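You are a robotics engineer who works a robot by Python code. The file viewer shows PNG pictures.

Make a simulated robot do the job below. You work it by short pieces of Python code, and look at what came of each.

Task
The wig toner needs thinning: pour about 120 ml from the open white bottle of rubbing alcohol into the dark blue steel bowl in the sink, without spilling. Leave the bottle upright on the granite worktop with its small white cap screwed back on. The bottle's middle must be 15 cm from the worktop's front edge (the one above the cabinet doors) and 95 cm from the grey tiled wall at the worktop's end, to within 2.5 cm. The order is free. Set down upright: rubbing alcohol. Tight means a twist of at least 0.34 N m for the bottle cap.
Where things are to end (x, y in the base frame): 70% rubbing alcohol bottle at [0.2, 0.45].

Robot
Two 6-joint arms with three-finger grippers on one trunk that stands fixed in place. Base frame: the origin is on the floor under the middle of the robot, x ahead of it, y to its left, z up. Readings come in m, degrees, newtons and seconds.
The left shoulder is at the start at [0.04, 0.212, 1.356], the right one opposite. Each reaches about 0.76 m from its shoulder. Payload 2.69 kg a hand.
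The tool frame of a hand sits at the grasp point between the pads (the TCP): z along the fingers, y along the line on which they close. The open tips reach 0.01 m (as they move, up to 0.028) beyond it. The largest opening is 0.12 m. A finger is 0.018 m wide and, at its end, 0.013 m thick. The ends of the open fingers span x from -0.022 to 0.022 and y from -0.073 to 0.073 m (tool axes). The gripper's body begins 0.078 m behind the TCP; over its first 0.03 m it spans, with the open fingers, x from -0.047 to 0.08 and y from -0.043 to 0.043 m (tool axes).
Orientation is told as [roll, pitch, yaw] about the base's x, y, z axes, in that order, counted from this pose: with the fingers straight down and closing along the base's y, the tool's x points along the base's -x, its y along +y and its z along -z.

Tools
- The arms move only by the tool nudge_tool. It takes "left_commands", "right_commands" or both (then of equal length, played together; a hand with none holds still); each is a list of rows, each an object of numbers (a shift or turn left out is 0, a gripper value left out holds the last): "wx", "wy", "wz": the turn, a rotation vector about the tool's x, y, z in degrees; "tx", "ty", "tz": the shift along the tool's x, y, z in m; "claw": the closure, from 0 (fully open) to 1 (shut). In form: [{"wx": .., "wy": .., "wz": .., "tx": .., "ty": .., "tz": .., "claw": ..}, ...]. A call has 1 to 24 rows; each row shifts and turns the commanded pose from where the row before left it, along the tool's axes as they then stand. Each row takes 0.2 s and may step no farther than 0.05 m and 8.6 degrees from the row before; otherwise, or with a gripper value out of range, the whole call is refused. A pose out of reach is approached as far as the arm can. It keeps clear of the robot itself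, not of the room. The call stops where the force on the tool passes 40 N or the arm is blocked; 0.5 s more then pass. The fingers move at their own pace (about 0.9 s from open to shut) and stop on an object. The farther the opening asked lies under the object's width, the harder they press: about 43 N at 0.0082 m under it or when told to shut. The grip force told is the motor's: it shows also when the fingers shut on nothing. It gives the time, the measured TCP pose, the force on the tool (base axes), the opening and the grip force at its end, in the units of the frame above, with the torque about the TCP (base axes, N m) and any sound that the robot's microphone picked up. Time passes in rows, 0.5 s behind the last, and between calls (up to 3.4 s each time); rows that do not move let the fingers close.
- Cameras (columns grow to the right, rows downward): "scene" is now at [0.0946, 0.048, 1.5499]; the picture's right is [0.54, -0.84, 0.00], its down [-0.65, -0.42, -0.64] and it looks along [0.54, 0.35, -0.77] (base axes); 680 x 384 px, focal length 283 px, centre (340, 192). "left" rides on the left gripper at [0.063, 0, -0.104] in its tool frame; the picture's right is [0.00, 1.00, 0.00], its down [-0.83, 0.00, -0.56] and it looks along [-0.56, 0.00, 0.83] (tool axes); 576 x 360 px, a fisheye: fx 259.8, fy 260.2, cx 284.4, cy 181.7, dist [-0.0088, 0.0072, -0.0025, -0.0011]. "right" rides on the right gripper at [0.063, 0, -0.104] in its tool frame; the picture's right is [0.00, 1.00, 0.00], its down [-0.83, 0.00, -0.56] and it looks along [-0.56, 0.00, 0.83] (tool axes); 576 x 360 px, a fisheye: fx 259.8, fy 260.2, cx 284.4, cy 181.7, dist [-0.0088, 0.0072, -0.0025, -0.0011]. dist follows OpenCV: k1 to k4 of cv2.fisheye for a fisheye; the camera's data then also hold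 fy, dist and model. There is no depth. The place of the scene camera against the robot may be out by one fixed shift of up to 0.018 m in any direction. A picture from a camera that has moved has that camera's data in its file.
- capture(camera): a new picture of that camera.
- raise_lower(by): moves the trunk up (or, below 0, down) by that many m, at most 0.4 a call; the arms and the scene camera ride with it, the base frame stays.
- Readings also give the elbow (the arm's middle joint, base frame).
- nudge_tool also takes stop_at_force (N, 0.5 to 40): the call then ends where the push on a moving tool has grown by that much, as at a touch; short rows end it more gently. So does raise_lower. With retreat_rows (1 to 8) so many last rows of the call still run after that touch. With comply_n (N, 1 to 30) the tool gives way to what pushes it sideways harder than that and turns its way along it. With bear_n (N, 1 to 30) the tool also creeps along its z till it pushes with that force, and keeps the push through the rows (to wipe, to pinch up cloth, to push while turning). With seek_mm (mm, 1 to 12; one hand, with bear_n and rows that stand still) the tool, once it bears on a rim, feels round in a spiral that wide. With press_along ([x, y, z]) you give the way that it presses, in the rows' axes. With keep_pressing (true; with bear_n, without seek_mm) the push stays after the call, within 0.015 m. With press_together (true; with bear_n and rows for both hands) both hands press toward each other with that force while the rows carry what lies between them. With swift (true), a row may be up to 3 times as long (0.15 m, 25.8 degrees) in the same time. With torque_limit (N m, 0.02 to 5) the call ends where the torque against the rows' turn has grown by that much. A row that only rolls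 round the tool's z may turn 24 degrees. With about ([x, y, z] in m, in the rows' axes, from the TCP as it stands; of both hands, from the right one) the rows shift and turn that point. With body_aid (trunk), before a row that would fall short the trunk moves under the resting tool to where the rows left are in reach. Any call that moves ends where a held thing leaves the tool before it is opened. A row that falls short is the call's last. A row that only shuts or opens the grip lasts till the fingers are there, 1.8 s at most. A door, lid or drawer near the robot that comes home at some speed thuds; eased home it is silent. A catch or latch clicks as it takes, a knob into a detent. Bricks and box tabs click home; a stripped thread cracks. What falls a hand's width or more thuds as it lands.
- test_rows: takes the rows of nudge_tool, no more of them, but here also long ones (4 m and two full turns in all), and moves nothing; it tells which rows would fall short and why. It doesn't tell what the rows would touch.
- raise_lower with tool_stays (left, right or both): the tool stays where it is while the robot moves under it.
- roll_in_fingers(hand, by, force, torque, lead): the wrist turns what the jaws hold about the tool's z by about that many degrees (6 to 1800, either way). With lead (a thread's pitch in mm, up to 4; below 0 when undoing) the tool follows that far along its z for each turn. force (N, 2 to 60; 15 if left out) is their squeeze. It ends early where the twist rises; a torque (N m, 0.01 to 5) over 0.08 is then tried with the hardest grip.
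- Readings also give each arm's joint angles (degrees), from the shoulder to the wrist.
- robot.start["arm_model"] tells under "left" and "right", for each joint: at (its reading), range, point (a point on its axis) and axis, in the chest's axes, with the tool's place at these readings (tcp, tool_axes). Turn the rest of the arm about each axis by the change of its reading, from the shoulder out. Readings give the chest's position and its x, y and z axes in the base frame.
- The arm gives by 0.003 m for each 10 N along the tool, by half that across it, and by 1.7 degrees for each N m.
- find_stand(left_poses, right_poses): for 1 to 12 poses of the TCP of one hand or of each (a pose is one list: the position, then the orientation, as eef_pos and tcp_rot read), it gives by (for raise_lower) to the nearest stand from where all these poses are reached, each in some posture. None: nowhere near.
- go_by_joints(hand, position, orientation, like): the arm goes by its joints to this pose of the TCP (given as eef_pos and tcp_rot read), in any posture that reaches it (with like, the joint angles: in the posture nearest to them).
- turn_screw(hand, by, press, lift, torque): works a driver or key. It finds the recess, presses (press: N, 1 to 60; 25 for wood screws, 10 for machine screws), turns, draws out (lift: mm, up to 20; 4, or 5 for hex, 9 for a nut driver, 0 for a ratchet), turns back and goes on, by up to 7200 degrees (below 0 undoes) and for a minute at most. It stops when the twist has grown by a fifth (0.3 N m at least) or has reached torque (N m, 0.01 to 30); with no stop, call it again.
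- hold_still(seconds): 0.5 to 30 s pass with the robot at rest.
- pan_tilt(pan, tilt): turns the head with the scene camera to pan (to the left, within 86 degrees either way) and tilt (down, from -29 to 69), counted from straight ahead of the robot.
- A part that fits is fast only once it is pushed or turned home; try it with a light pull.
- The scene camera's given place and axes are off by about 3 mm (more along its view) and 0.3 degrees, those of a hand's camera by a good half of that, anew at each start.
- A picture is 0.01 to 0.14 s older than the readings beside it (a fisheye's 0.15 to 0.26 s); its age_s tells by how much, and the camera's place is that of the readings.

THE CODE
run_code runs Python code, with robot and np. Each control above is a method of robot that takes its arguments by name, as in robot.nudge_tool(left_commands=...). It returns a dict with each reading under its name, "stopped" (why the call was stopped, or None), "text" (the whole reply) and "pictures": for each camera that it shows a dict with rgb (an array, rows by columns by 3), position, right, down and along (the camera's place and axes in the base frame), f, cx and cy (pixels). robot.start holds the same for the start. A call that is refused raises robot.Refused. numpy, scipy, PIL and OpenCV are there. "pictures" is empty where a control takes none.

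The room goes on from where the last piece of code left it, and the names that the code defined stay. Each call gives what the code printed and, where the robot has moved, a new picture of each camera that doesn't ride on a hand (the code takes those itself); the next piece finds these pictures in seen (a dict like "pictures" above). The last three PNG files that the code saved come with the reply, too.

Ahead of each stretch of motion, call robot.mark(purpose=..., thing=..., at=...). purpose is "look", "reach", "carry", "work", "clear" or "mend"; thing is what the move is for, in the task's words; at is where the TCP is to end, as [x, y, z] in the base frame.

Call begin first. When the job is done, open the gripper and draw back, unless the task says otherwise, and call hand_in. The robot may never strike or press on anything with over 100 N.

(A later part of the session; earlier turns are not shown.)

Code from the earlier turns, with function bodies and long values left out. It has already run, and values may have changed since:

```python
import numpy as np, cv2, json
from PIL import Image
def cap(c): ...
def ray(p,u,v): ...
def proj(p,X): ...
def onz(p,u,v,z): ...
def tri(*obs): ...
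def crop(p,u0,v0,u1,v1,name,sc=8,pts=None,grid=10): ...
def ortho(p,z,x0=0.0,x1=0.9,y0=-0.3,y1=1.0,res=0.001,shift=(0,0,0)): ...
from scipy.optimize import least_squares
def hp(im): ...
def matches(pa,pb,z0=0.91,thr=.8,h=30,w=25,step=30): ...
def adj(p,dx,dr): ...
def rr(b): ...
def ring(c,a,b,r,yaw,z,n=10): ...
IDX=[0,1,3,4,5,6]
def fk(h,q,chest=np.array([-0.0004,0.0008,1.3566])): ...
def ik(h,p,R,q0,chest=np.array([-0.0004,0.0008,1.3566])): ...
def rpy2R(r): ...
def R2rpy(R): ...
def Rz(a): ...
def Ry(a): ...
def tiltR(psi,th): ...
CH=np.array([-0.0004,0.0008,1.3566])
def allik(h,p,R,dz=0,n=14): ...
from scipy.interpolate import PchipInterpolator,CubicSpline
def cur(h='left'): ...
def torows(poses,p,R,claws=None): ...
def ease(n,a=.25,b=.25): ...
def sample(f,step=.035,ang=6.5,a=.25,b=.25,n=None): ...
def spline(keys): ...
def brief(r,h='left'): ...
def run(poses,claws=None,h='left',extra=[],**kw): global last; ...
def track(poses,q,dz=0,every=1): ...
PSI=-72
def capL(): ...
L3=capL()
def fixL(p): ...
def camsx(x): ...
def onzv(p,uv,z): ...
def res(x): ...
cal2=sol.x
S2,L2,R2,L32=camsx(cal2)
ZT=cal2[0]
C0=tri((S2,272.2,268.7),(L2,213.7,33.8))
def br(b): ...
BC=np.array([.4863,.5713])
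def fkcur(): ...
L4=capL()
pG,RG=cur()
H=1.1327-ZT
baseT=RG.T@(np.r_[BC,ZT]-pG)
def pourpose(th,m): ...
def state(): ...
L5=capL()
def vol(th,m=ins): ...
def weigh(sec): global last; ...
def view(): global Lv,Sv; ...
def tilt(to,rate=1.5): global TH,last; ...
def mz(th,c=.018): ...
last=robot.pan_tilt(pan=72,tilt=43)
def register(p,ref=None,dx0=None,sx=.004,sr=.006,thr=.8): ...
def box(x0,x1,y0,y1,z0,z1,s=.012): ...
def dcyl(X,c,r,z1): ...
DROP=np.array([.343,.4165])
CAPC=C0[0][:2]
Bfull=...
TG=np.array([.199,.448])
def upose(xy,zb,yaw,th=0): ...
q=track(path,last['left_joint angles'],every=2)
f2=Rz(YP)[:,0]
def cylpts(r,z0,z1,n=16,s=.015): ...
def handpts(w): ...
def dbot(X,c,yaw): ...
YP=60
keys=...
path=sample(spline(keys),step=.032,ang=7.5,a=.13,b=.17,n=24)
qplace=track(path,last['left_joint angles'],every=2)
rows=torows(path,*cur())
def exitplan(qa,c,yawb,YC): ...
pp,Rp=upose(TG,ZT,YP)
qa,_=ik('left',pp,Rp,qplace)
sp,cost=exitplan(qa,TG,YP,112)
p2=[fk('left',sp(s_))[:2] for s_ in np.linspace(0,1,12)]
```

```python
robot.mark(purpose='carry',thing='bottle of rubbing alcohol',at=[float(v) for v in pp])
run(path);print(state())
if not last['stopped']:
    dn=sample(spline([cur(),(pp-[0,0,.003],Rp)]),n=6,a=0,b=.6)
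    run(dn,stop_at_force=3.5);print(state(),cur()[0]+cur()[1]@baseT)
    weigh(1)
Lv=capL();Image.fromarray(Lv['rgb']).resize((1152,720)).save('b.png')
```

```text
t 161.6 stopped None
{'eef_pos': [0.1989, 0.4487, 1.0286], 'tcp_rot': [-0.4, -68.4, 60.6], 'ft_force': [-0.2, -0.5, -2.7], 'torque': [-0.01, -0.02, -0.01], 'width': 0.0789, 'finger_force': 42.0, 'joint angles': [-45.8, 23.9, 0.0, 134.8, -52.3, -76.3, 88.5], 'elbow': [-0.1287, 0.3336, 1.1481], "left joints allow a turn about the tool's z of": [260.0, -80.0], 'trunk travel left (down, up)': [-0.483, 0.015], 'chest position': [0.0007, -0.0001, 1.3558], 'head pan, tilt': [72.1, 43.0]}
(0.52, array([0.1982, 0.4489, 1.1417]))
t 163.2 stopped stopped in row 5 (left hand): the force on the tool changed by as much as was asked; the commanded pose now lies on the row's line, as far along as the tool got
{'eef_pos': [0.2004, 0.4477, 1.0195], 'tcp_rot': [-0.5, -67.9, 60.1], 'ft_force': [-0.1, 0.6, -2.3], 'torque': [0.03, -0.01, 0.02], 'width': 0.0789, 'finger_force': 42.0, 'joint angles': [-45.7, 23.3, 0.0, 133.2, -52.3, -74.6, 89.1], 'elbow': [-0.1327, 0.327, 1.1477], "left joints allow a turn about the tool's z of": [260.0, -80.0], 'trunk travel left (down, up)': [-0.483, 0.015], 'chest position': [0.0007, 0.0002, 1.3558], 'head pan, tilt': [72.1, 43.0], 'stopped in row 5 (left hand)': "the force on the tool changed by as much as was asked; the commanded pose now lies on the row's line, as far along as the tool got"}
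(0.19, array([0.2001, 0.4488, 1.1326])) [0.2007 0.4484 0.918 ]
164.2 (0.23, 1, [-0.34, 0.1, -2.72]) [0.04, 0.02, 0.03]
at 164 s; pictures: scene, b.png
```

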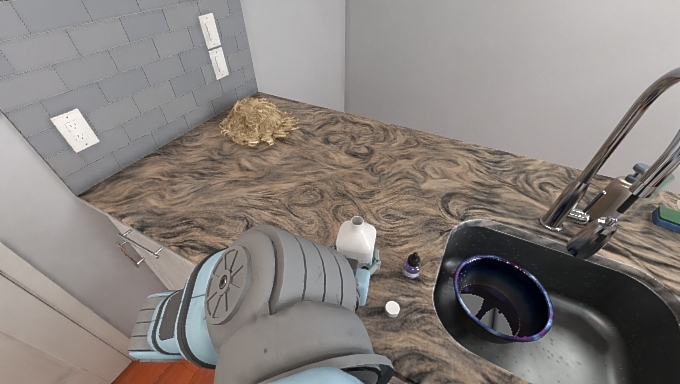

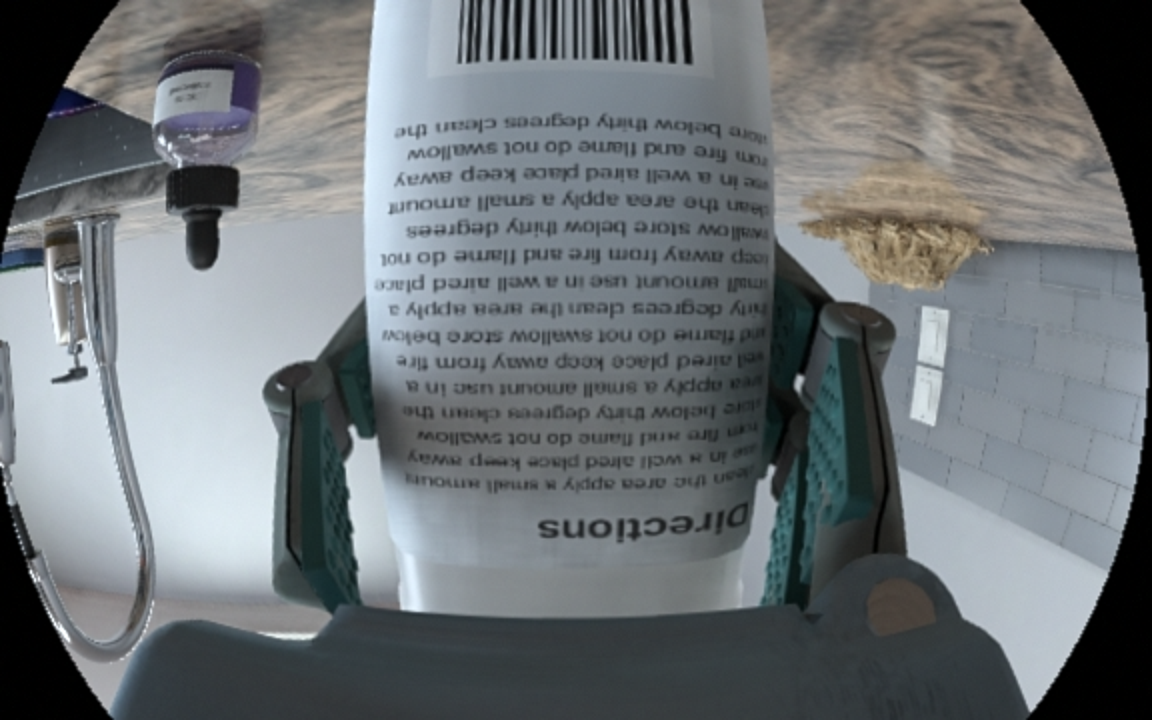

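```python
p,R=cur();t=R.T@np.array([0,0,-.0006])
last=robot.nudge_tool(left_commands=[dict(tx=t[0],ty=t[1],tz=t[2]),dict(),dict(),dict()]);brief(last)
robot.mark(purpose='clear',thing='bottle of rubbing alcohol',at=[float(v) for v in cur()[0]])
last=robot.nudge_tool(left_commands=[dict(claw=.3),dict(claw=0)]);brief(last)
TGn=np.array([.2002,.4485])
sp,cost=exitplan(ik('left',*cur(),last['left_joint angles'])[0],TGn,YP,112);print(cost)
def fq(s_): return fk('left',sp(s_))[:2]
p2=sample(fq,step=.02,ang=6.5,a=.15,b=.2);n=len(p2)
us=np.linspace(0,1,201);PS=np.array([fq(u_)[0] for u_ in us]);ss=[us[np.argmin(np.linalg.norm(PS-p,axis=1))] for p,R in p2]
claws=[float(np.interp(s_,[0,.36,.7,1],[0,0,.5,.5])) for s_ in ss]
print(n,[round(float(dbot(p+handpts(.12*(1-c))@R.T,TGn,YP)),3) for (p,R),c in zip(p2,claws)])
tt=robot.test_rows(left_commands=torows(p2,*cur(),claws))['text'];print(tt)
if tt.startswith('every'):
    robot.mark(purpose='reach',thing='small white cap',at=[float(CAPC[0]),float(CAPC[1]),.949])
    run(p2,claws)
L6=capL();crop(L6,0,0,576,360,'a.png',2,proj(fixL(L6),ring(CAPC,.0165,.0165,.0165,0,.9323,5)),50)
```

```text
t 165.0 stopped None
{'eef_pos': [0.2006, 0.4476, 1.0194], 'tcp_rot': [-0.4, -67.8, 60.0], 'ft_force': [0.2, -1.4, 0.0], 'mean force': [0.03, -0.06, -0.43], 'torque': [-0.02, 0.04, -0.02], 'width': 0.0789, 'finger_force': 41.7, 'joint angles': [-45.6, 23.4, 0.0, 133.1, -52.2, -74.6, 89.1], 'elbow': [-0.132, 0.3294, 1.1475], "left joints allow a turn about the tool's z of": [260.0, -80.0], 'trunk travel left (down, up)': [-0.483, 0.015], 'chest position': [0.0007, 0.0011, 1.3557], 'head pan, tilt': [72.1, 43.0]}
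t 166.9 stopped None
{'eef_pos': [0.1992, 0.4492, 1.0177], 'tcp_rot': [-0.2, -67.9, 59.8], 'ft_force': [-0.4, 0.6, 0.2], 'mean force': [0.03, -0.12, -0.09], 'torque': [0.0, 0.01, 0.01], 'width': 0.1197, 'finger_force': 0.0, 'joint angles': [-45.6, 23.5, 0.0, 132.7, -52.2, -74.4, 89.4], 'elbow': [-0.132, 0.3294, 1.1475], "left joints allow a turn about the tool's z of": [260.0, -80.0], 'trunk travel left (down, up)': [-0.483, 0.015], 'chest position': [0.0006, 0.001, 1.3557], 'head pan, tilt': [72.1, 43.0]}
2.8003565218500315
19 [0.019, 0.018, 0.018, 0.018, 0.019, 0.02, 0.021, 0.02, 0.02, 0.02, 0.02, 0.024, 0.023, 0.02, 0.021, 0.022, 0.023, 0.024, 0.025]
every row is in reach
t 171.1 stopped None
{'eef_pos': [0.2546, 0.3372, 0.9836], 'tcp_rot': [0.4, 0.1, 112.0], 'ft_force': [0.2, 0.1, 0.3], 'torque': [0.0, -0.02, 0.02], 'width': 0.0599, 'finger_force': 0.0, 'joint angles': [-8.9, 47.2, 0.0, 126.9, 49.5, -106.4, 139.5], 'elbow': [0.0383, 0.4291, 1.1558], "left joints allow a turn about the tool's z of": [310.0, -30.0], 'trunk travel left (down, up)': [-0.483, 0.015], 'chest position': [0.0007, 0.001, 1.3557], 'head pan, tilt': [72.1, 43.0]}
at 171 s; pictures: scene, a.png
```

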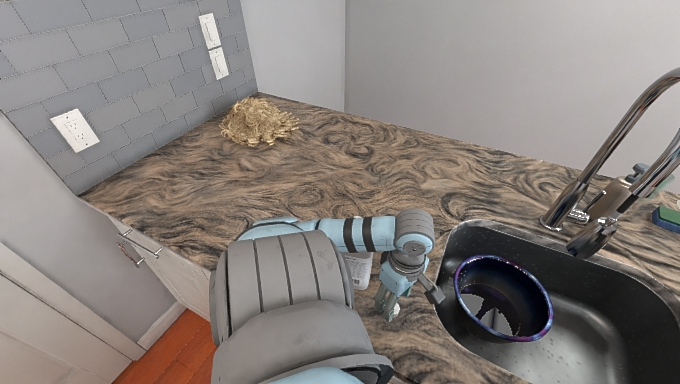

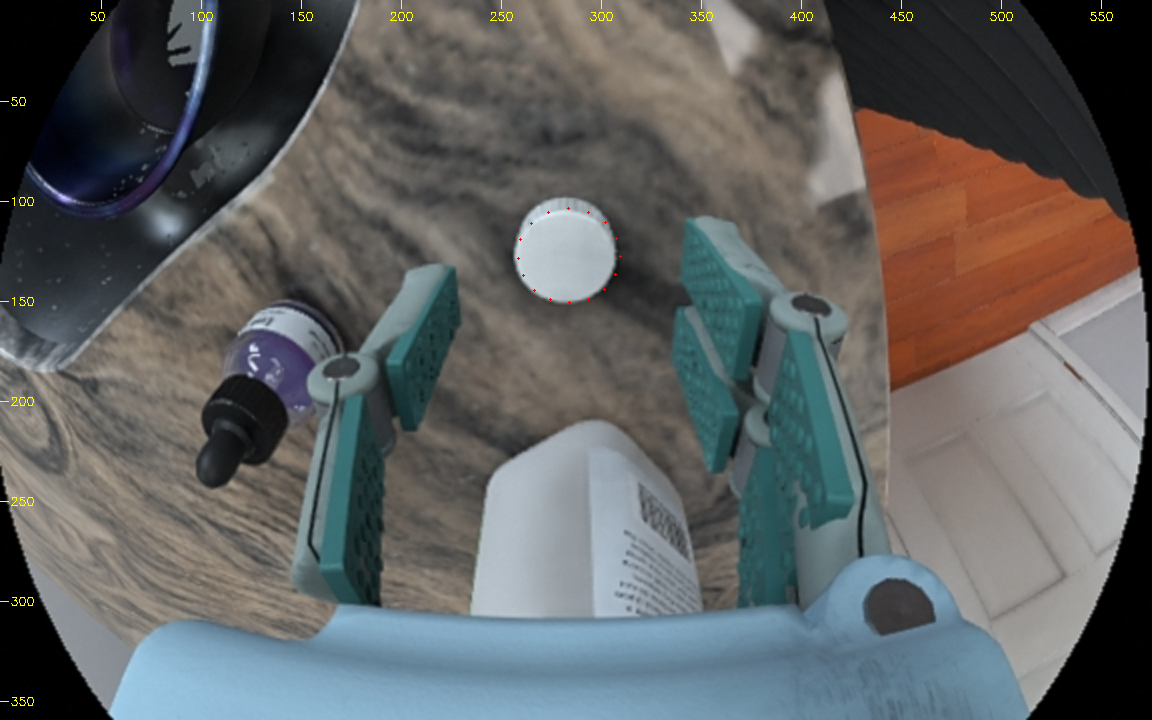

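```python
def toolcam(p):
    tp,R=p['tool'];q=dict(p);q['position']=R.T@(np.array(p['position'])-tp)
    for k in('right','down','along'):q[k]=R.T@np.array(p[k])
    return q
for p in(L3,L4,L5,L6):
    q=toolcam(p);print(q['position'],q['along'],q['right'])
TC=toolcam(fixL(L6))
def ony(p,u,v,y):
    o,d=ray(p,u,v);return o+d*(y-o[1])/d[1]
crop(L6,200,90,380,200,'a.png',7)
for uv in[(227,133),(229.5,153)]:print(ony(TC,*uv,-.03))
for uv in[(343,109),(340,141),(338,154),(336,178)]:print(ony(TC,*uv,.03))
for uv in[(282,104.5),(282,150.5),(257.5,128),(307,128)]:print(onz(fixL(L6),*uv,.9323),onz(TC,*uv,.9836-.9323))
print(tri((S2,272.2,268.7),(L2,213.7,33.8),(fixL(L6),282.2,128.3)))
```

```text
[ 0.0624  0.0001 -0.1043] [-0.5563 -0.0025  0.831 ] [-0.0042  1.      0.0003]
[ 0.0636 -0.0002 -0.1043] [-0.5554 -0.0052  0.8316] [-0.0078  1.      0.001 ]
[ 0.0617 -0.0002 -0.1059] [-0.5548 -0.0009  0.832 ] [-0.0037  1.     -0.0014]
[ 0.0624  0.0001 -0.1051] [-0.5552 -0.0024  0.8317] [-0.0046  1.     -0.0002]
[ 0.0093 -0.03    0.0192]
[-0.0029 -0.03    0.0197]
[0.0221 0.03   0.0201]
[0.0041 0.03   0.02  ]
[-0.0046  0.03    0.0215]
[-0.0193  0.03    0.0196]
[0.2611 0.324  0.9323] [ 0.0146 -0.0014  0.0513]
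[0.2492 0.354  0.9323] [-0.0177 -0.0017  0.0513]
[0.27   0.3445 0.9323] [-0.0011 -0.0174  0.0513]
[0.2402 0.3327 0.9323] [-0.0013  0.0146  0.0513]
(array([0.2545, 0.3385, 0.9323]), [0.0003, 0.0004, 0.0007])
at 171 s; pictures: a.png
```

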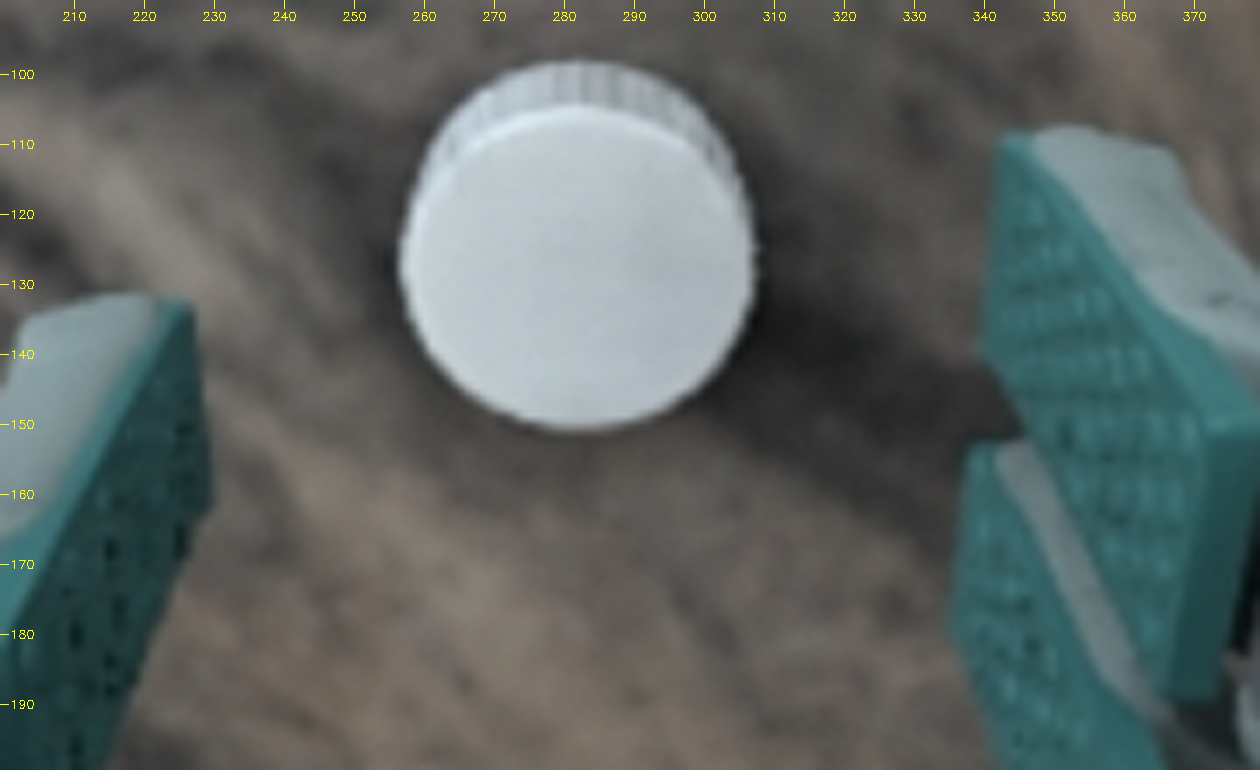

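```python
print(ony(TC,409,124,.06),ony(TC,387,118,.0505))
CAPC=np.array([.2552,.3388]);Rc=rpy2R([0,0,112])
dn=sample(spline([cur(),(np.r_[CAPC,.9465],Rc)]),n=6,a=.2,b=.5)
run(dn,[.52,.55,.58,.61,.64,.64],stop_at_force=6)
L7=capL();crop(L7,200,90,380,220,'a.png',7,proj(fixL(L7),ring(CAPC,.016,.016,.016,0,.9323,5)))
```

```text
[0.0218 0.06   0.0037] [0.0219 0.0505 0.01  ]
t 173.0 stopped None
{'eef_pos': [0.2552, 0.3388, 0.9473], 'tcp_rot': [0.1, 0.1, 112.0], 'ft_force': [0.1, 0.2, 0.7], 'torque': [0.01, -0.02, -0.01], 'width': 0.0428, 'finger_force': 0.0, 'joint angles': [-10.7, 41.0, 0.0, 121.2, 41.5, -102.9, 132.4], 'elbow': [0.0273, 0.4065, 1.1369], "left joints allow a turn about the tool's z of": [300.0, -40.0], 'trunk travel left (down, up)': [-0.483, 0.015], 'chest position': [0.0007, 0.001, 1.3557], 'head pan, tilt': [72.1, 43.0]}
at 173 s; pictures: scene, a.png
```

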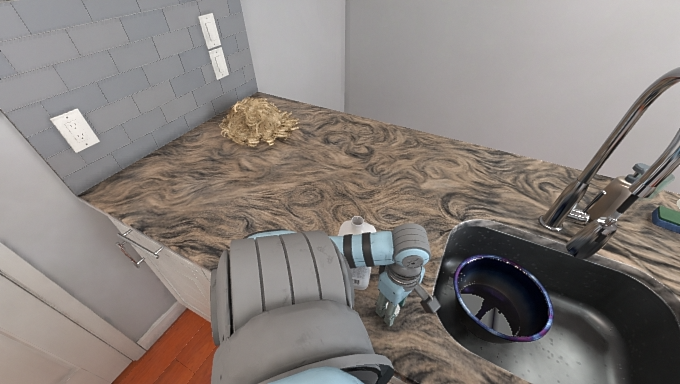

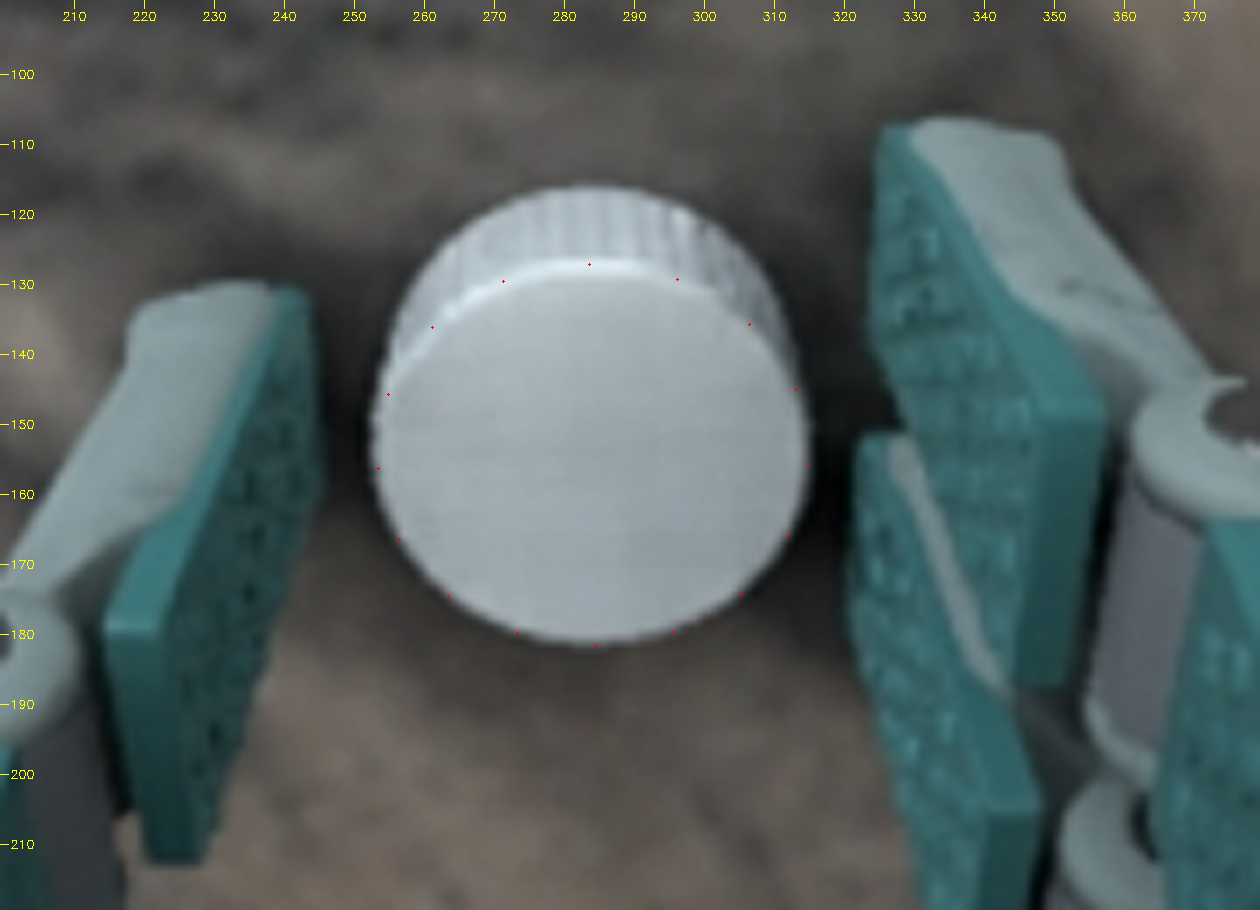

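```python
last=robot.nudge_tool(left_commands=[dict(tz=.0015,claw=.68),dict(tz=.001)],stop_at_force=4);brief(last)
last=robot.nudge_tool(left_commands=[dict(claw=1),dict(),dict()]);brief(last)
L8=capL();pC,RC=cur();crop(L8,200,90,380,220,'a.png',7,proj(fixL(L8),ring(CAPC,.016,.016,.016,0,.9323,5)))
```

```text
t 173.9 stopped None
{'eef_pos': [0.2545, 0.339, 0.944], 'tcp_rot': [-0.3, -0.1, 111.9], 'ft_force': [-0.5, 0.2, -0.8], 'torque': [-0.01, -0.01, 0.0], 'width': 0.0387, 'finger_force': 0.1, 'joint angles': [-10.7, 40.5, 0.0, 121.0, 40.7, -103.0, 132.0], 'elbow': [0.0262, 0.4009, 1.1328], "left joints allow a turn about the tool's z of": [300.0, -40.0], 'trunk travel left (down, up)': [-0.483, 0.015], 'chest position': [0.0006, 0.0011, 1.3557], 'head pan, tilt': [72.1, 43.0]}
t 174.9 stopped None
{'eef_pos': [0.2547, 0.3391, 0.9437], 'tcp_rot': [-0.2, -0.1, 111.9], 'ft_force': [1.3, 0.3, 0.8], 'mean force': [0.1, 0.01, -0.25], 'torque': [-0.01, 0.01, 0.0], 'width': 0.0313, 'finger_force': 42.6, 'joint angles': [-10.7, 40.5, 0.0, 120.9, 40.6, -102.9, 132.0], 'elbow': [0.0262, 0.4009, 1.1328], "left joints allow a turn about the tool's z of": [300.0, -40.0], 'trunk travel left (down, up)': [-0.483, 0.015], 'chest position': [0.0007, 0.001, 1.3557], 'head pan, tilt': [72.1, 43.0]}
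at 175 s; pictures: scene, a.png
```

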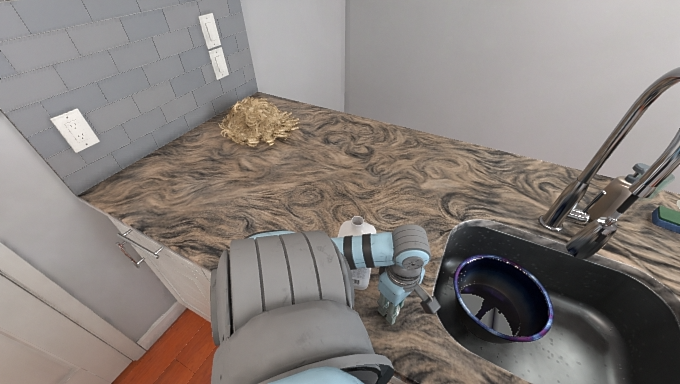

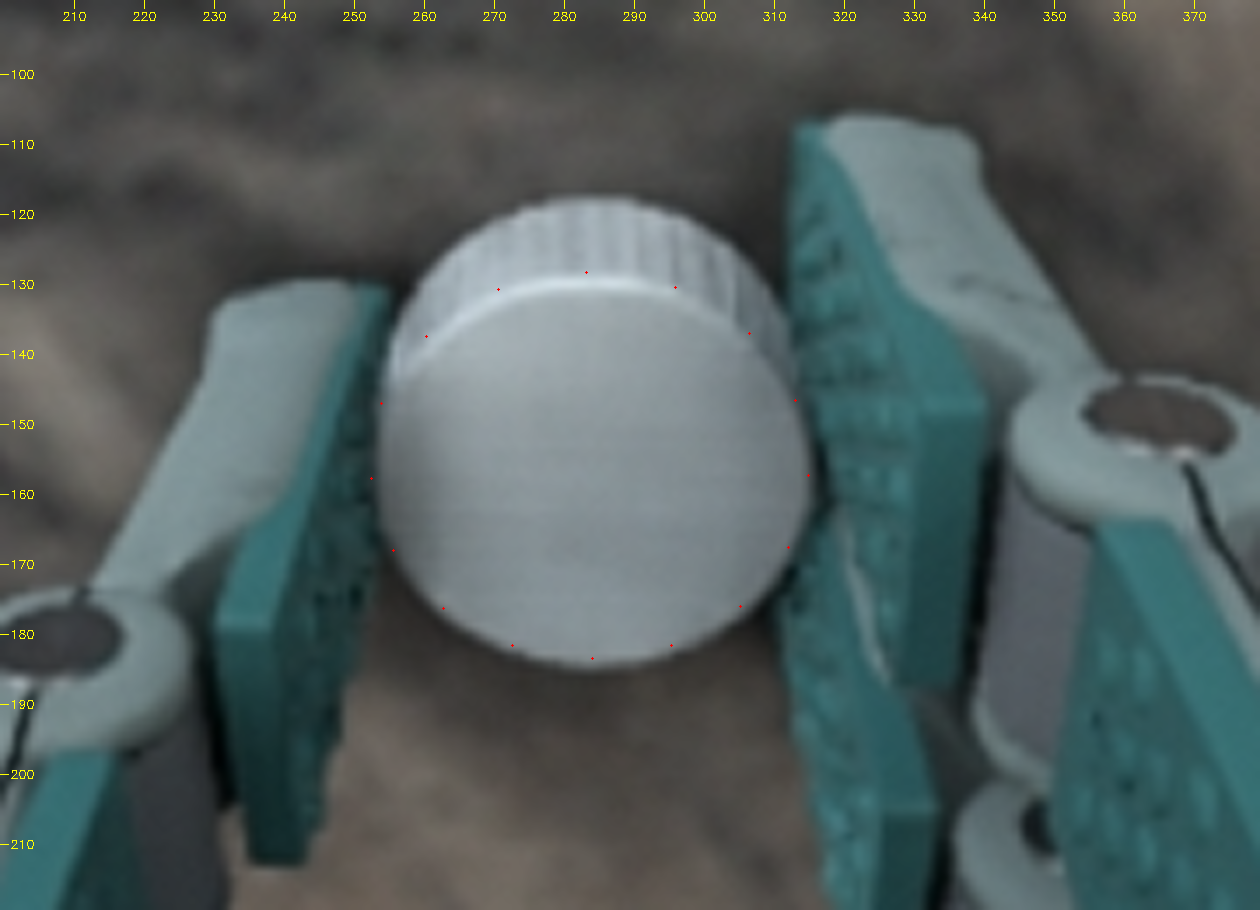

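```python
DZ=-.265;YT=160
q0=np.array(last['left_joint angles'])
ptop=np.r_[TGn,1.195-DZ];qt,e=ik('left',ptop,rpy2R([0,0,YT]),[22,133,0,88,133,-113,150]);print(qt,e)
for z in(1.145,1.16,1.18):print(z,ik('left',np.r_[TGn,z-DZ],rpy2R([0,0,YT]),qt))
plift=np.r_[.268,.335,1.0];ql,e=ik('left',plift,rpy2R([0,0,112]),q0);print(ql,e)
def armd(q,dz=0):
    pts=fk('left',q,CH+[0,0,dz])[2];X=np.vstack([np.linspace(pts[1],pts[3],15),np.linspace(pts[3],pts[4],5),np.linspace(pts[4],pts[5],12)]);return dbot(X,TGn,YP)
print(armd(q0))
for s_ in np.linspace(0,1,11):
    q=ql+(qt-ql)*s_;p,R,pts=fk('left',q);print(np.round(p,3),np.round(R2rpy(R)),round(dbot(p+handpts(.032)@R.T,TGn,YP),3),round(armd(q),3))
spq=PchipInterpolator([0,.14,1],[q0,ql,qt]);up=sample(lambda s_:fk('left',spq(s_))[:2],step=.035,a=.2,b=.15);print(len(up))
print(robot.test_rows(left_commands=torows(up,*fk('left',q0)[:2]))['text'])
```

```text
[  20.2934  136.3915    0.       84.8848  134.9453 -113.9696  156.1442] 1.1944374179643794e-15
1.145 (array([  27.2055,  125.7343,    0.    ,   97.2213,  128.4391, -112.8607,
        166.3608]), np.float64(1.4351286693527403e-13))
1.16 (array([  25.0308,  129.3413,    0.    ,   93.7848,  130.6322, -112.613 ,
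        163.1731]), np.float64(1.2150218652890372e-12))
1.18 (array([  22.3034,  133.5677,    0.    ,   88.8626,  133.2312, -113.1004,
        159.107 ]), np.float64(5.989544718909973e-13))
[  -3.3748   44.9186    0.      126.5342   49.4692 -111.9442  138.9509] 1.928436895628355e-14
0.07263324073906408
[0.268 0.335 1.   ] [  0.  -0. 112.] 0.032 0.07
[0.266 0.374 1.022] [  3.  -4. 114.] 0.022 0.074
[0.263 0.41  1.053] [  5.  -7. 116.] -0.007 0.106
[0.258 0.442 1.091] [  7. -10. 120.] -0.018 0.151
[0.253 0.468 1.136] [  8. -12. 125.] 0.006 0.2
[0.247 0.486 1.186] [  8. -13. 131.] 0.032 0.252
[0.24  0.496 1.239] [  7. -13. 137.] 0.081 0.297
[0.232 0.497 1.295] [  5. -12. 144.] 0.135 0.324
[0.222 0.489 1.351] [  4.  -9. 150.] 0.19 0.342
[0.212 0.473 1.406] [  2.  -5. 155.] 0.245 0.352
[0.2   0.448 1.46 ] [  0.  -0. 160.] 0.3 0.353
20
every row is in reach
at 175 s; pictures: scene
```

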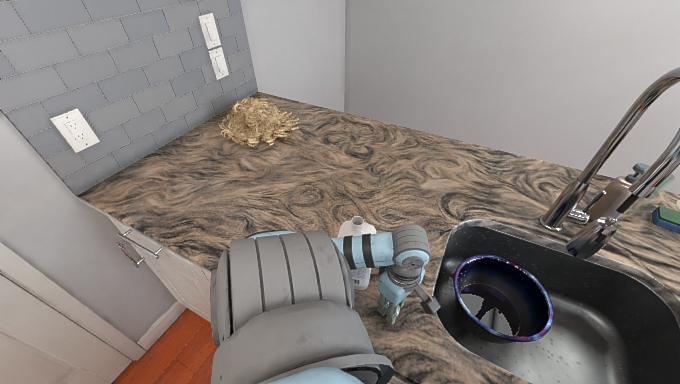

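```python
YT=150
qt,e=ik('left',ptop,rpy2R([0,0,YT]),qt)
ql,e=ik('left',np.r_[.275,.333,1.0],rpy2R([0,0,112]),q0);print(ql,e)
qm=np.array([16,90,0,104,96,-110,140.])
qm1=np.array([8,62,0,118,70,-112,140.])
spq=PchipInterpolator([0,.14,.3,.52,1],[q0,ql,qm1,qm,qt]);up=sample(lambda s_:fk('left',spq(s_))[:2],step=.036,a=.2,b=.15);print(len(up))
for s_ in np.linspace(0,1,21):
    q=spq(s_);p,R,pts=fk('left',q);X=p+handpts(.032)@R.T;print(np.round(p,3),np.round(R2rpy(R)),round(dbot(X,TGn,YP),3),round(dcyl(X,DROP,.021,.997),3),round(armd(q),3))
print(robot.test_rows(left_commands=torows(up,*cur()))['text'])
```

```text
[  -1.3482   42.6142    0.      125.3111   47.806  -113.9702  137.3625] 3.881027354022235e-14
20
[0.255 0.34  0.945] [ -0.  -0. 112.] 0.023 0.054 0.073
[0.261 0.337 0.968] [ -0.  -1. 112.] 0.029 0.059 0.073
[0.267 0.335 0.987] [  0.  -1. 112.] 0.033 0.057 0.071
[0.278 0.333 1.003] [ -0.   0. 112.] 0.038 0.053 0.066
[0.287 0.345 1.023] [  0.   1. 112.] 0.048 0.038 0.063
[0.292 0.369 1.049] [  1.   0. 112.] 0.043 0.029 0.08
[0.293 0.393 1.076] [  2.  -1. 113.] 0.03 0.051 0.111
[0.292 0.414 1.104] [  3.  -1. 115.] 0.019 0.078 0.144
[0.29  0.435 1.135] [  4.  -2. 117.] 0.032 0.109 0.18
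[0.286 0.453 1.167] [  4.  -2. 121.] 0.034 0.144 0.216
[0.28  0.468 1.199] [  4.  -2. 124.] 0.052 0.179 0.25
[0.272 0.478 1.228] [  4.  -2. 126.] 0.077 0.21 0.276
[0.264 0.484 1.257] [  4.  -2. 129.] 0.103 0.242 0.296
[0.255 0.488 1.287] [  4.  -2. 132.] 0.131 0.273 0.313
[0.247 0.488 1.316] [  4.  -2. 135.] 0.159 0.303 0.327
[0.239 0.487 1.344] [  3.  -1. 138.] 0.186 0.331 0.337
[0.231 0.482 1.371] [  3.  -1. 141.] 0.212 0.359 0.345
[0.223 0.476 1.396] [  2.  -0. 143.] 0.237 0.385 0.35
[0.215 0.468 1.42 ] [  1.   0. 146.] 0.26 0.408 0.352
[0.208 0.459 1.441] [  1.   0. 148.] 0.281 0.43 0.353
[0.2   0.448 1.46 ] [ -0.   0. 150.] 0.3 0.449 0.353
every row is in reach
at 175 s; pictures: scene
```

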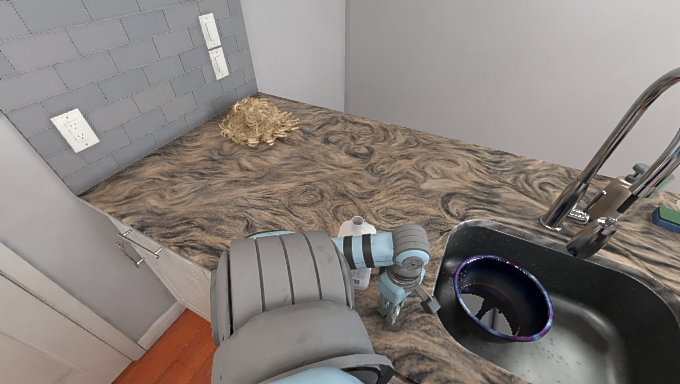

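```python
qm=np.array([20,90,0,100,95,-112,138.]);qm1=np.array([11,60,0,115,66,-113,137.])
spq=PchipInterpolator([0,.14,.3,.54,1],[q0,ql,qm1,qm,qt]);off=cur()[0]-fk('left',q0)[0];print(off)
up=sample(lambda s_:fk('left',spq(s_))[:2],step=.033,a=.2,b=.15);n=len(up)
cl=[(dbot(p+handpts(.032)@R.T,TGn,YP),dcyl(p+handpts(.032)@R.T,DROP,.021,.997)) for p,R in up];print(n,np.round(cl,3).T,min(armd(spq(s_)) for s_ in np.linspace(0,.4,20)))
rl=torows(up,*fk('left',q0)[:2])
pr,Rr_=cur('right');rr_=torows(sample(spline([(pr,Rr_),(np.array([.54,-.315,1.125]),Rr_)]),n=n),pr,Rr_)
tt=robot.test_rows(left_commands=rl,right_commands=rr_)['text'];print(tt)
if tt.startswith('every') and np.min(cl)>.02:
    robot.mark(purpose='carry',thing='small white cap',at=[.2,.4485,1.16])
    last=robot.nudge_tool(left_commands=rl,right_commands=rr_);brief(last);brief(last,'right')
    L9=capL();crop(L9,0,0,576,360,'a.png',2,proj(fixL(L9),ring(TGn,.0125,.0125,.0125,0,ZT+H,5)),50)
```

```text
[-0.0007 -0.0008 -0.0016]
23 [[0.025 0.028 0.031 0.036 0.046 0.054 0.046 0.038 0.028 0.049 0.052 0.059
  0.076 0.098 0.124 0.152 0.181 0.21  0.238 0.266 0.285 0.297 0.3  ]
 [0.055 0.061 0.061 0.055 0.038 0.021 0.037 0.06  0.085 0.112 0.142 0.172
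  0.203 0.234 0.266 0.297 0.328 0.358 0.387 0.415 0.434 0.446 0.449]] 0.060796548625223976
every row is in reach
t 179.8 stopped None
{'eef_pos': [0.1985, 0.4487, 1.4599], 'tcp_rot': [-0.1, 0.0, 150.0], 'ft_force': [0.3, -0.2, 0.1], 'torque': [-0.03, 0.02, -0.01], 'width': 0.0313, 'finger_force': 43.2, 'joint angles': [20.6, 136.2, 0.0, 84.8, 134.7, -114.3, 146.1], 'elbow': [-0.0091, 0.4163, 1.5654], "left joints allow a turn about the tool's z of": [310.0, -20.0], 'trunk travel left (down, up)': [-0.483, 0.015], 'chest position': [0.0006, 0.0008, 1.356], 'head pan, tilt': [72.1, 43.0]}
t 179.8 stopped None
{'eef_pos': [0.5413, -0.3168, 1.1249], 'tcp_rot': [0.0, 0.1, 0.0], 'ft_force': [-0.4, -1.1, -0.1], 'torque': [-0.02, 0.01, 0.01], 'width': 0.1201, 'finger_force': 0.1, 'joint angles': [67.7, 12.6, 0.0, 46.1, 5.2, -114.3, -9.5], 'elbow': [0.314, -0.2771, 1.2731], "right joints allow a turn about the tool's z of": [180.0, -160.0], 'trunk travel left (down, up)': [-0.483, 0.015], 'chest position': [0.0006, 0.0008, 1.356], 'head pan, tilt': [72.1, 43.0]}
at 180 s; pictures: scene, a.png
```

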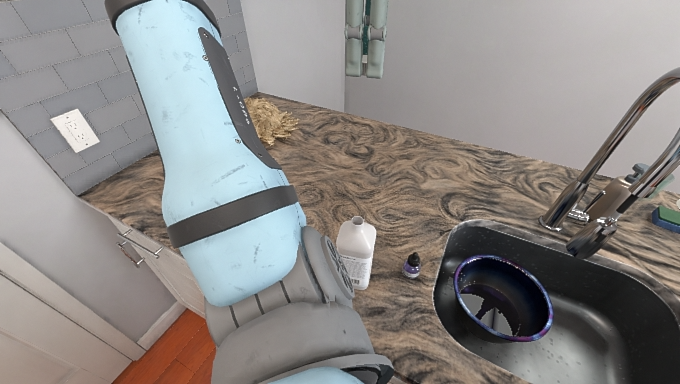

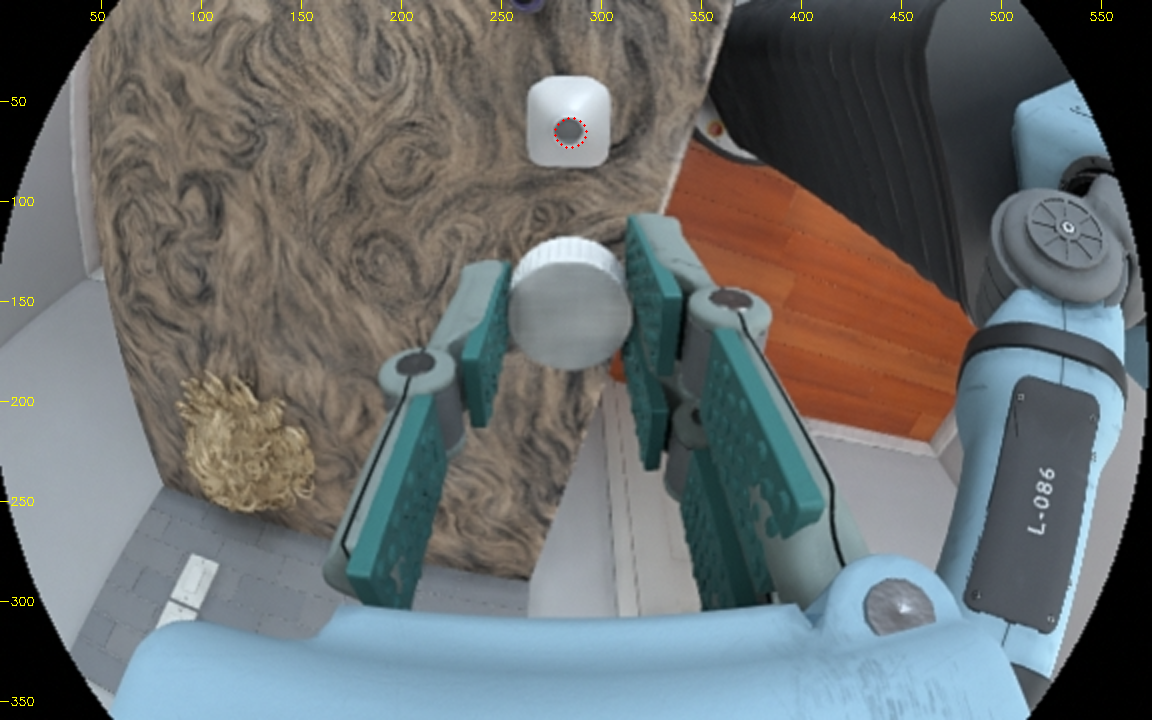

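```python
S9=cap('scene')
last=robot.raise_lower(by=DZ);brief(last);print(last['right_eef_pos'],last['right_ft_force'])
L10=capL();crop(L10,215,60,355,195,'a.png',7,proj(fixL(L10),ring(TGn,.0125,.0125,.0125,0,ZT+H,5)))
S10=cap('scene');crop(S10,310,30,420,160,'b.png',7)
crop(L9,255,30,315,90,'c.png',12,proj(fixL(L9),ring(TGn,.0125,.0125,.0125,0,ZT+H,5)))
```

```text
t 183.6 stopped None
{'eef_pos': [0.1983, 0.4485, 1.1948], 'tcp_rot': [0.0, 0.0, 150.0], 'ft_force': [0.7, -0.2, 0.3], 'torque': [0.0, 0.02, 0.01], 'width': 0.0313, 'finger_force': 42.7, 'joint angles': [20.7, 136.2, 0.0, 84.9, 134.8, -114.4, 146.1], 'elbow': [-0.0088, 0.4153, 1.2991], 'trunk travel left (down, up)': [-0.218, 0.28], 'chest position': [-0.0005, 0.0021, 1.092], 'head pan, tilt': [72.1, 43.0]}
[0.541, -0.3164, 0.8614] [-1.0, 0.3, -0.9]
at 184 s; pictures: scene, a.png, b.png, c.png
```

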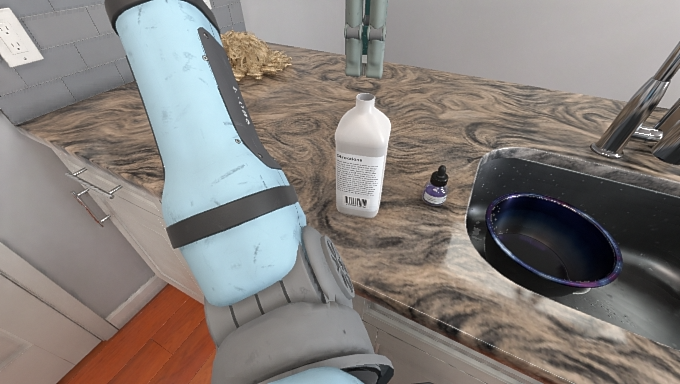

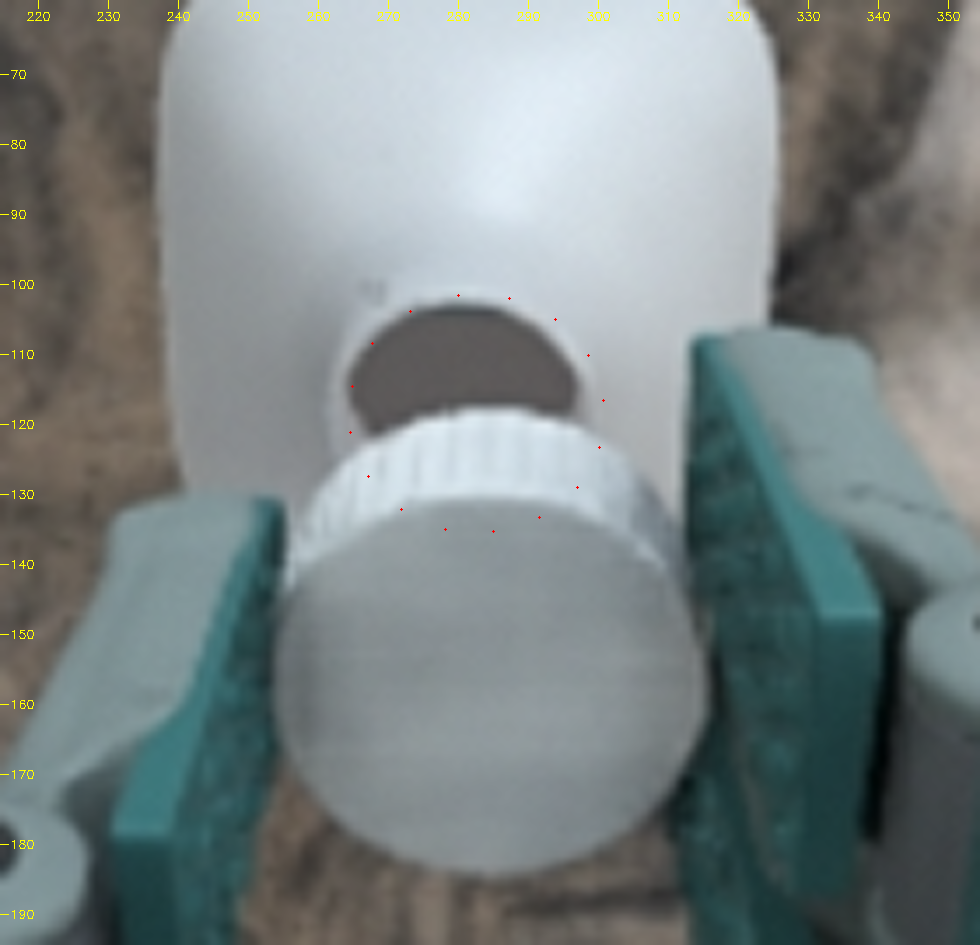

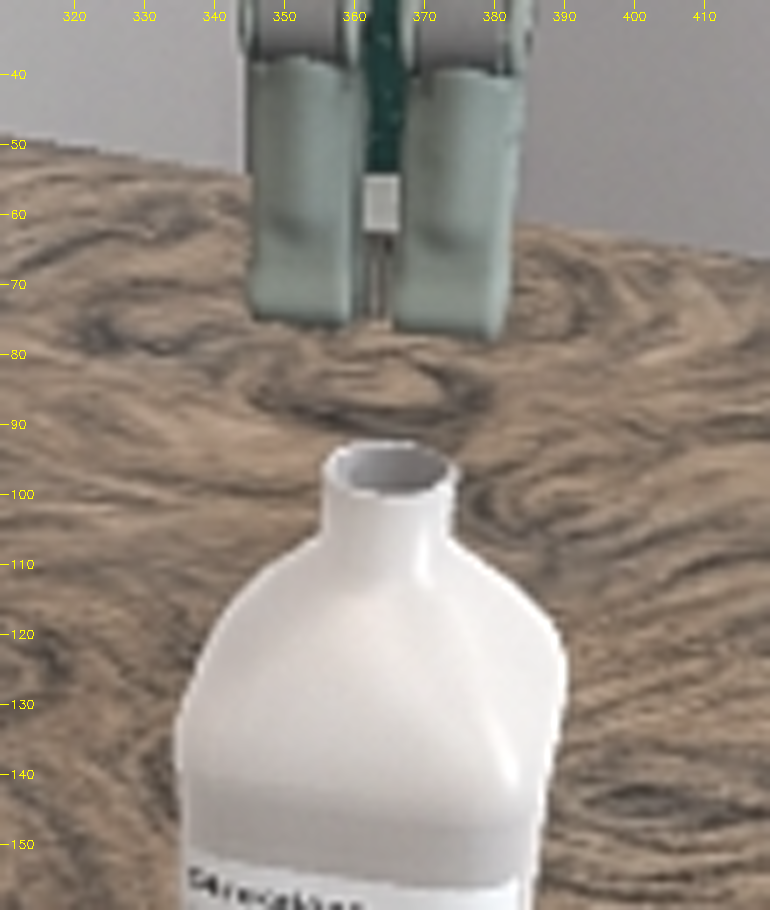

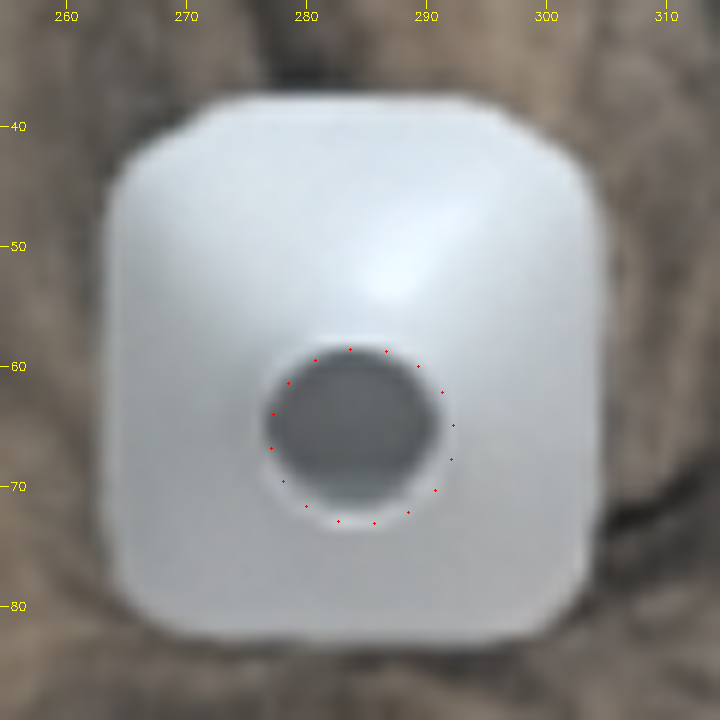

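```python
Ts=[toolcam(fixL(p)) for p in(L3,L4,L5,L6,L7,L8,L9,L10)]
TC=dict(Ts[-1])
for k in('position','right','down','along'):TC[k]=np.mean([t[k] for t in Ts],0)
def circ(pts,z):
    X=np.array([onz(TC,u,v,z)[:2] for u,v in pts]);s=least_squares(lambda c:np.linalg.norm(X-c[:2],axis=1)-c[2],np.r_[X.mean(0),.01]);return s.x
capT=circ([(284.5,129.8),(284.5,185),(253.3,157),(316,157)],.0115);print('cap',capT)
print('cap lower rim',onz(TC,284.5,117.7,.0257))
zm=cur()[0][2]-(ZT+H)
mT=circ([(264,115),(297.3,115),(280.7,102.7),(270,106),(291,106)],zm);print('mouth',mT,zm,onz(TC,280.7,102.7,zm)[0]-.0115)
print('mouth from high',onz(TC,283.8,65.3,zm+.265))
print('finger gap',ony(TC,340,141,.03),ony(TC,338,153,.03))
S102=adj(S10,cal2[1:4]+[-.005,.0025,.0045],[-0.0019,0.0036,0.0071]);p,R=cur()
def ontool_y(u,v,y):
    o,d=ray(S102,u,v);o=R.T@(o-p);d=R.T@d;return o+d*(y-o[1])/d[1]
print('scene: mouth',ontool_y(365.5,96.3,mT[1]),'finger edges',ontool_y(344.7,73,.022),ontool_y(381.8,75,.022),ontool_y(363.8,54.5,.016))
```

```text
cap [-0.0016  0.0002  0.0161]
cap lower rim [0.0157 0.0002 0.0257]
mouth [ 0.0019 -0.0026  0.0116] 0.062100000000000044 0.0019751723895601835
mouth from high [ 0.0016 -0.0021  0.3271]
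finger gap [0.0048 0.03   0.0204] [-0.0035  0.03    0.0222]
scene: mouth [ 0.0031 -0.0026  0.0598] finger edges [-0.0222  0.022   0.0203] [0.0249 0.022  0.0191] [ 0.0002  0.016  -0.0014]
at 184 s; pictures: none, as the robot has not moved
```

```python
def lin(t,n,a=.2,b=.4,**kw):
    e=np.diff(np.r_[0,ease(n,a,b)]);return [dict(tx=float(t[0]*x),ty=float(t[1]*x),tz=float(t[2]*x),**kw) for x in e]
last=robot.nudge_tool(left_commands=lin([.0023,-.0027,.031],6));brief(last)
def view2():
    global Lv,Sv
    Lv=capL();crop(Lv,205,50,365,195,'a.png',6);Sv=cap('scene');crop(Sv,310,50,420,225,'b.png',6)
view2();L11=Lv;S11=Sv
```

```text
t 185.2 stopped None
{'eef_pos': [0.2016, 0.4493, 1.1628], 'tcp_rot': [-0.1, 0.0, 150.0], 'ft_force': [0.0, 0.3, -0.3], 'torque': [-0.01, 0.02, 0.03], 'width': 0.0313, 'finger_force': 42.1, 'joint angles': [24.0, 130.3, 0.0, 92.3, 131.0, -112.6, 151.9], 'elbow': [-0.008, 0.4349, 1.2767], "left joints allow a turn about the tool's z of": [320.0, -20.0], 'trunk travel left (down, up)': [-0.218, 0.28], 'chest position': [-0.0003, 0.0019, 1.092], 'head pan, tilt': [72.1, 43.0]}
at 185 s; pictures: scene, a.png, b.png
```

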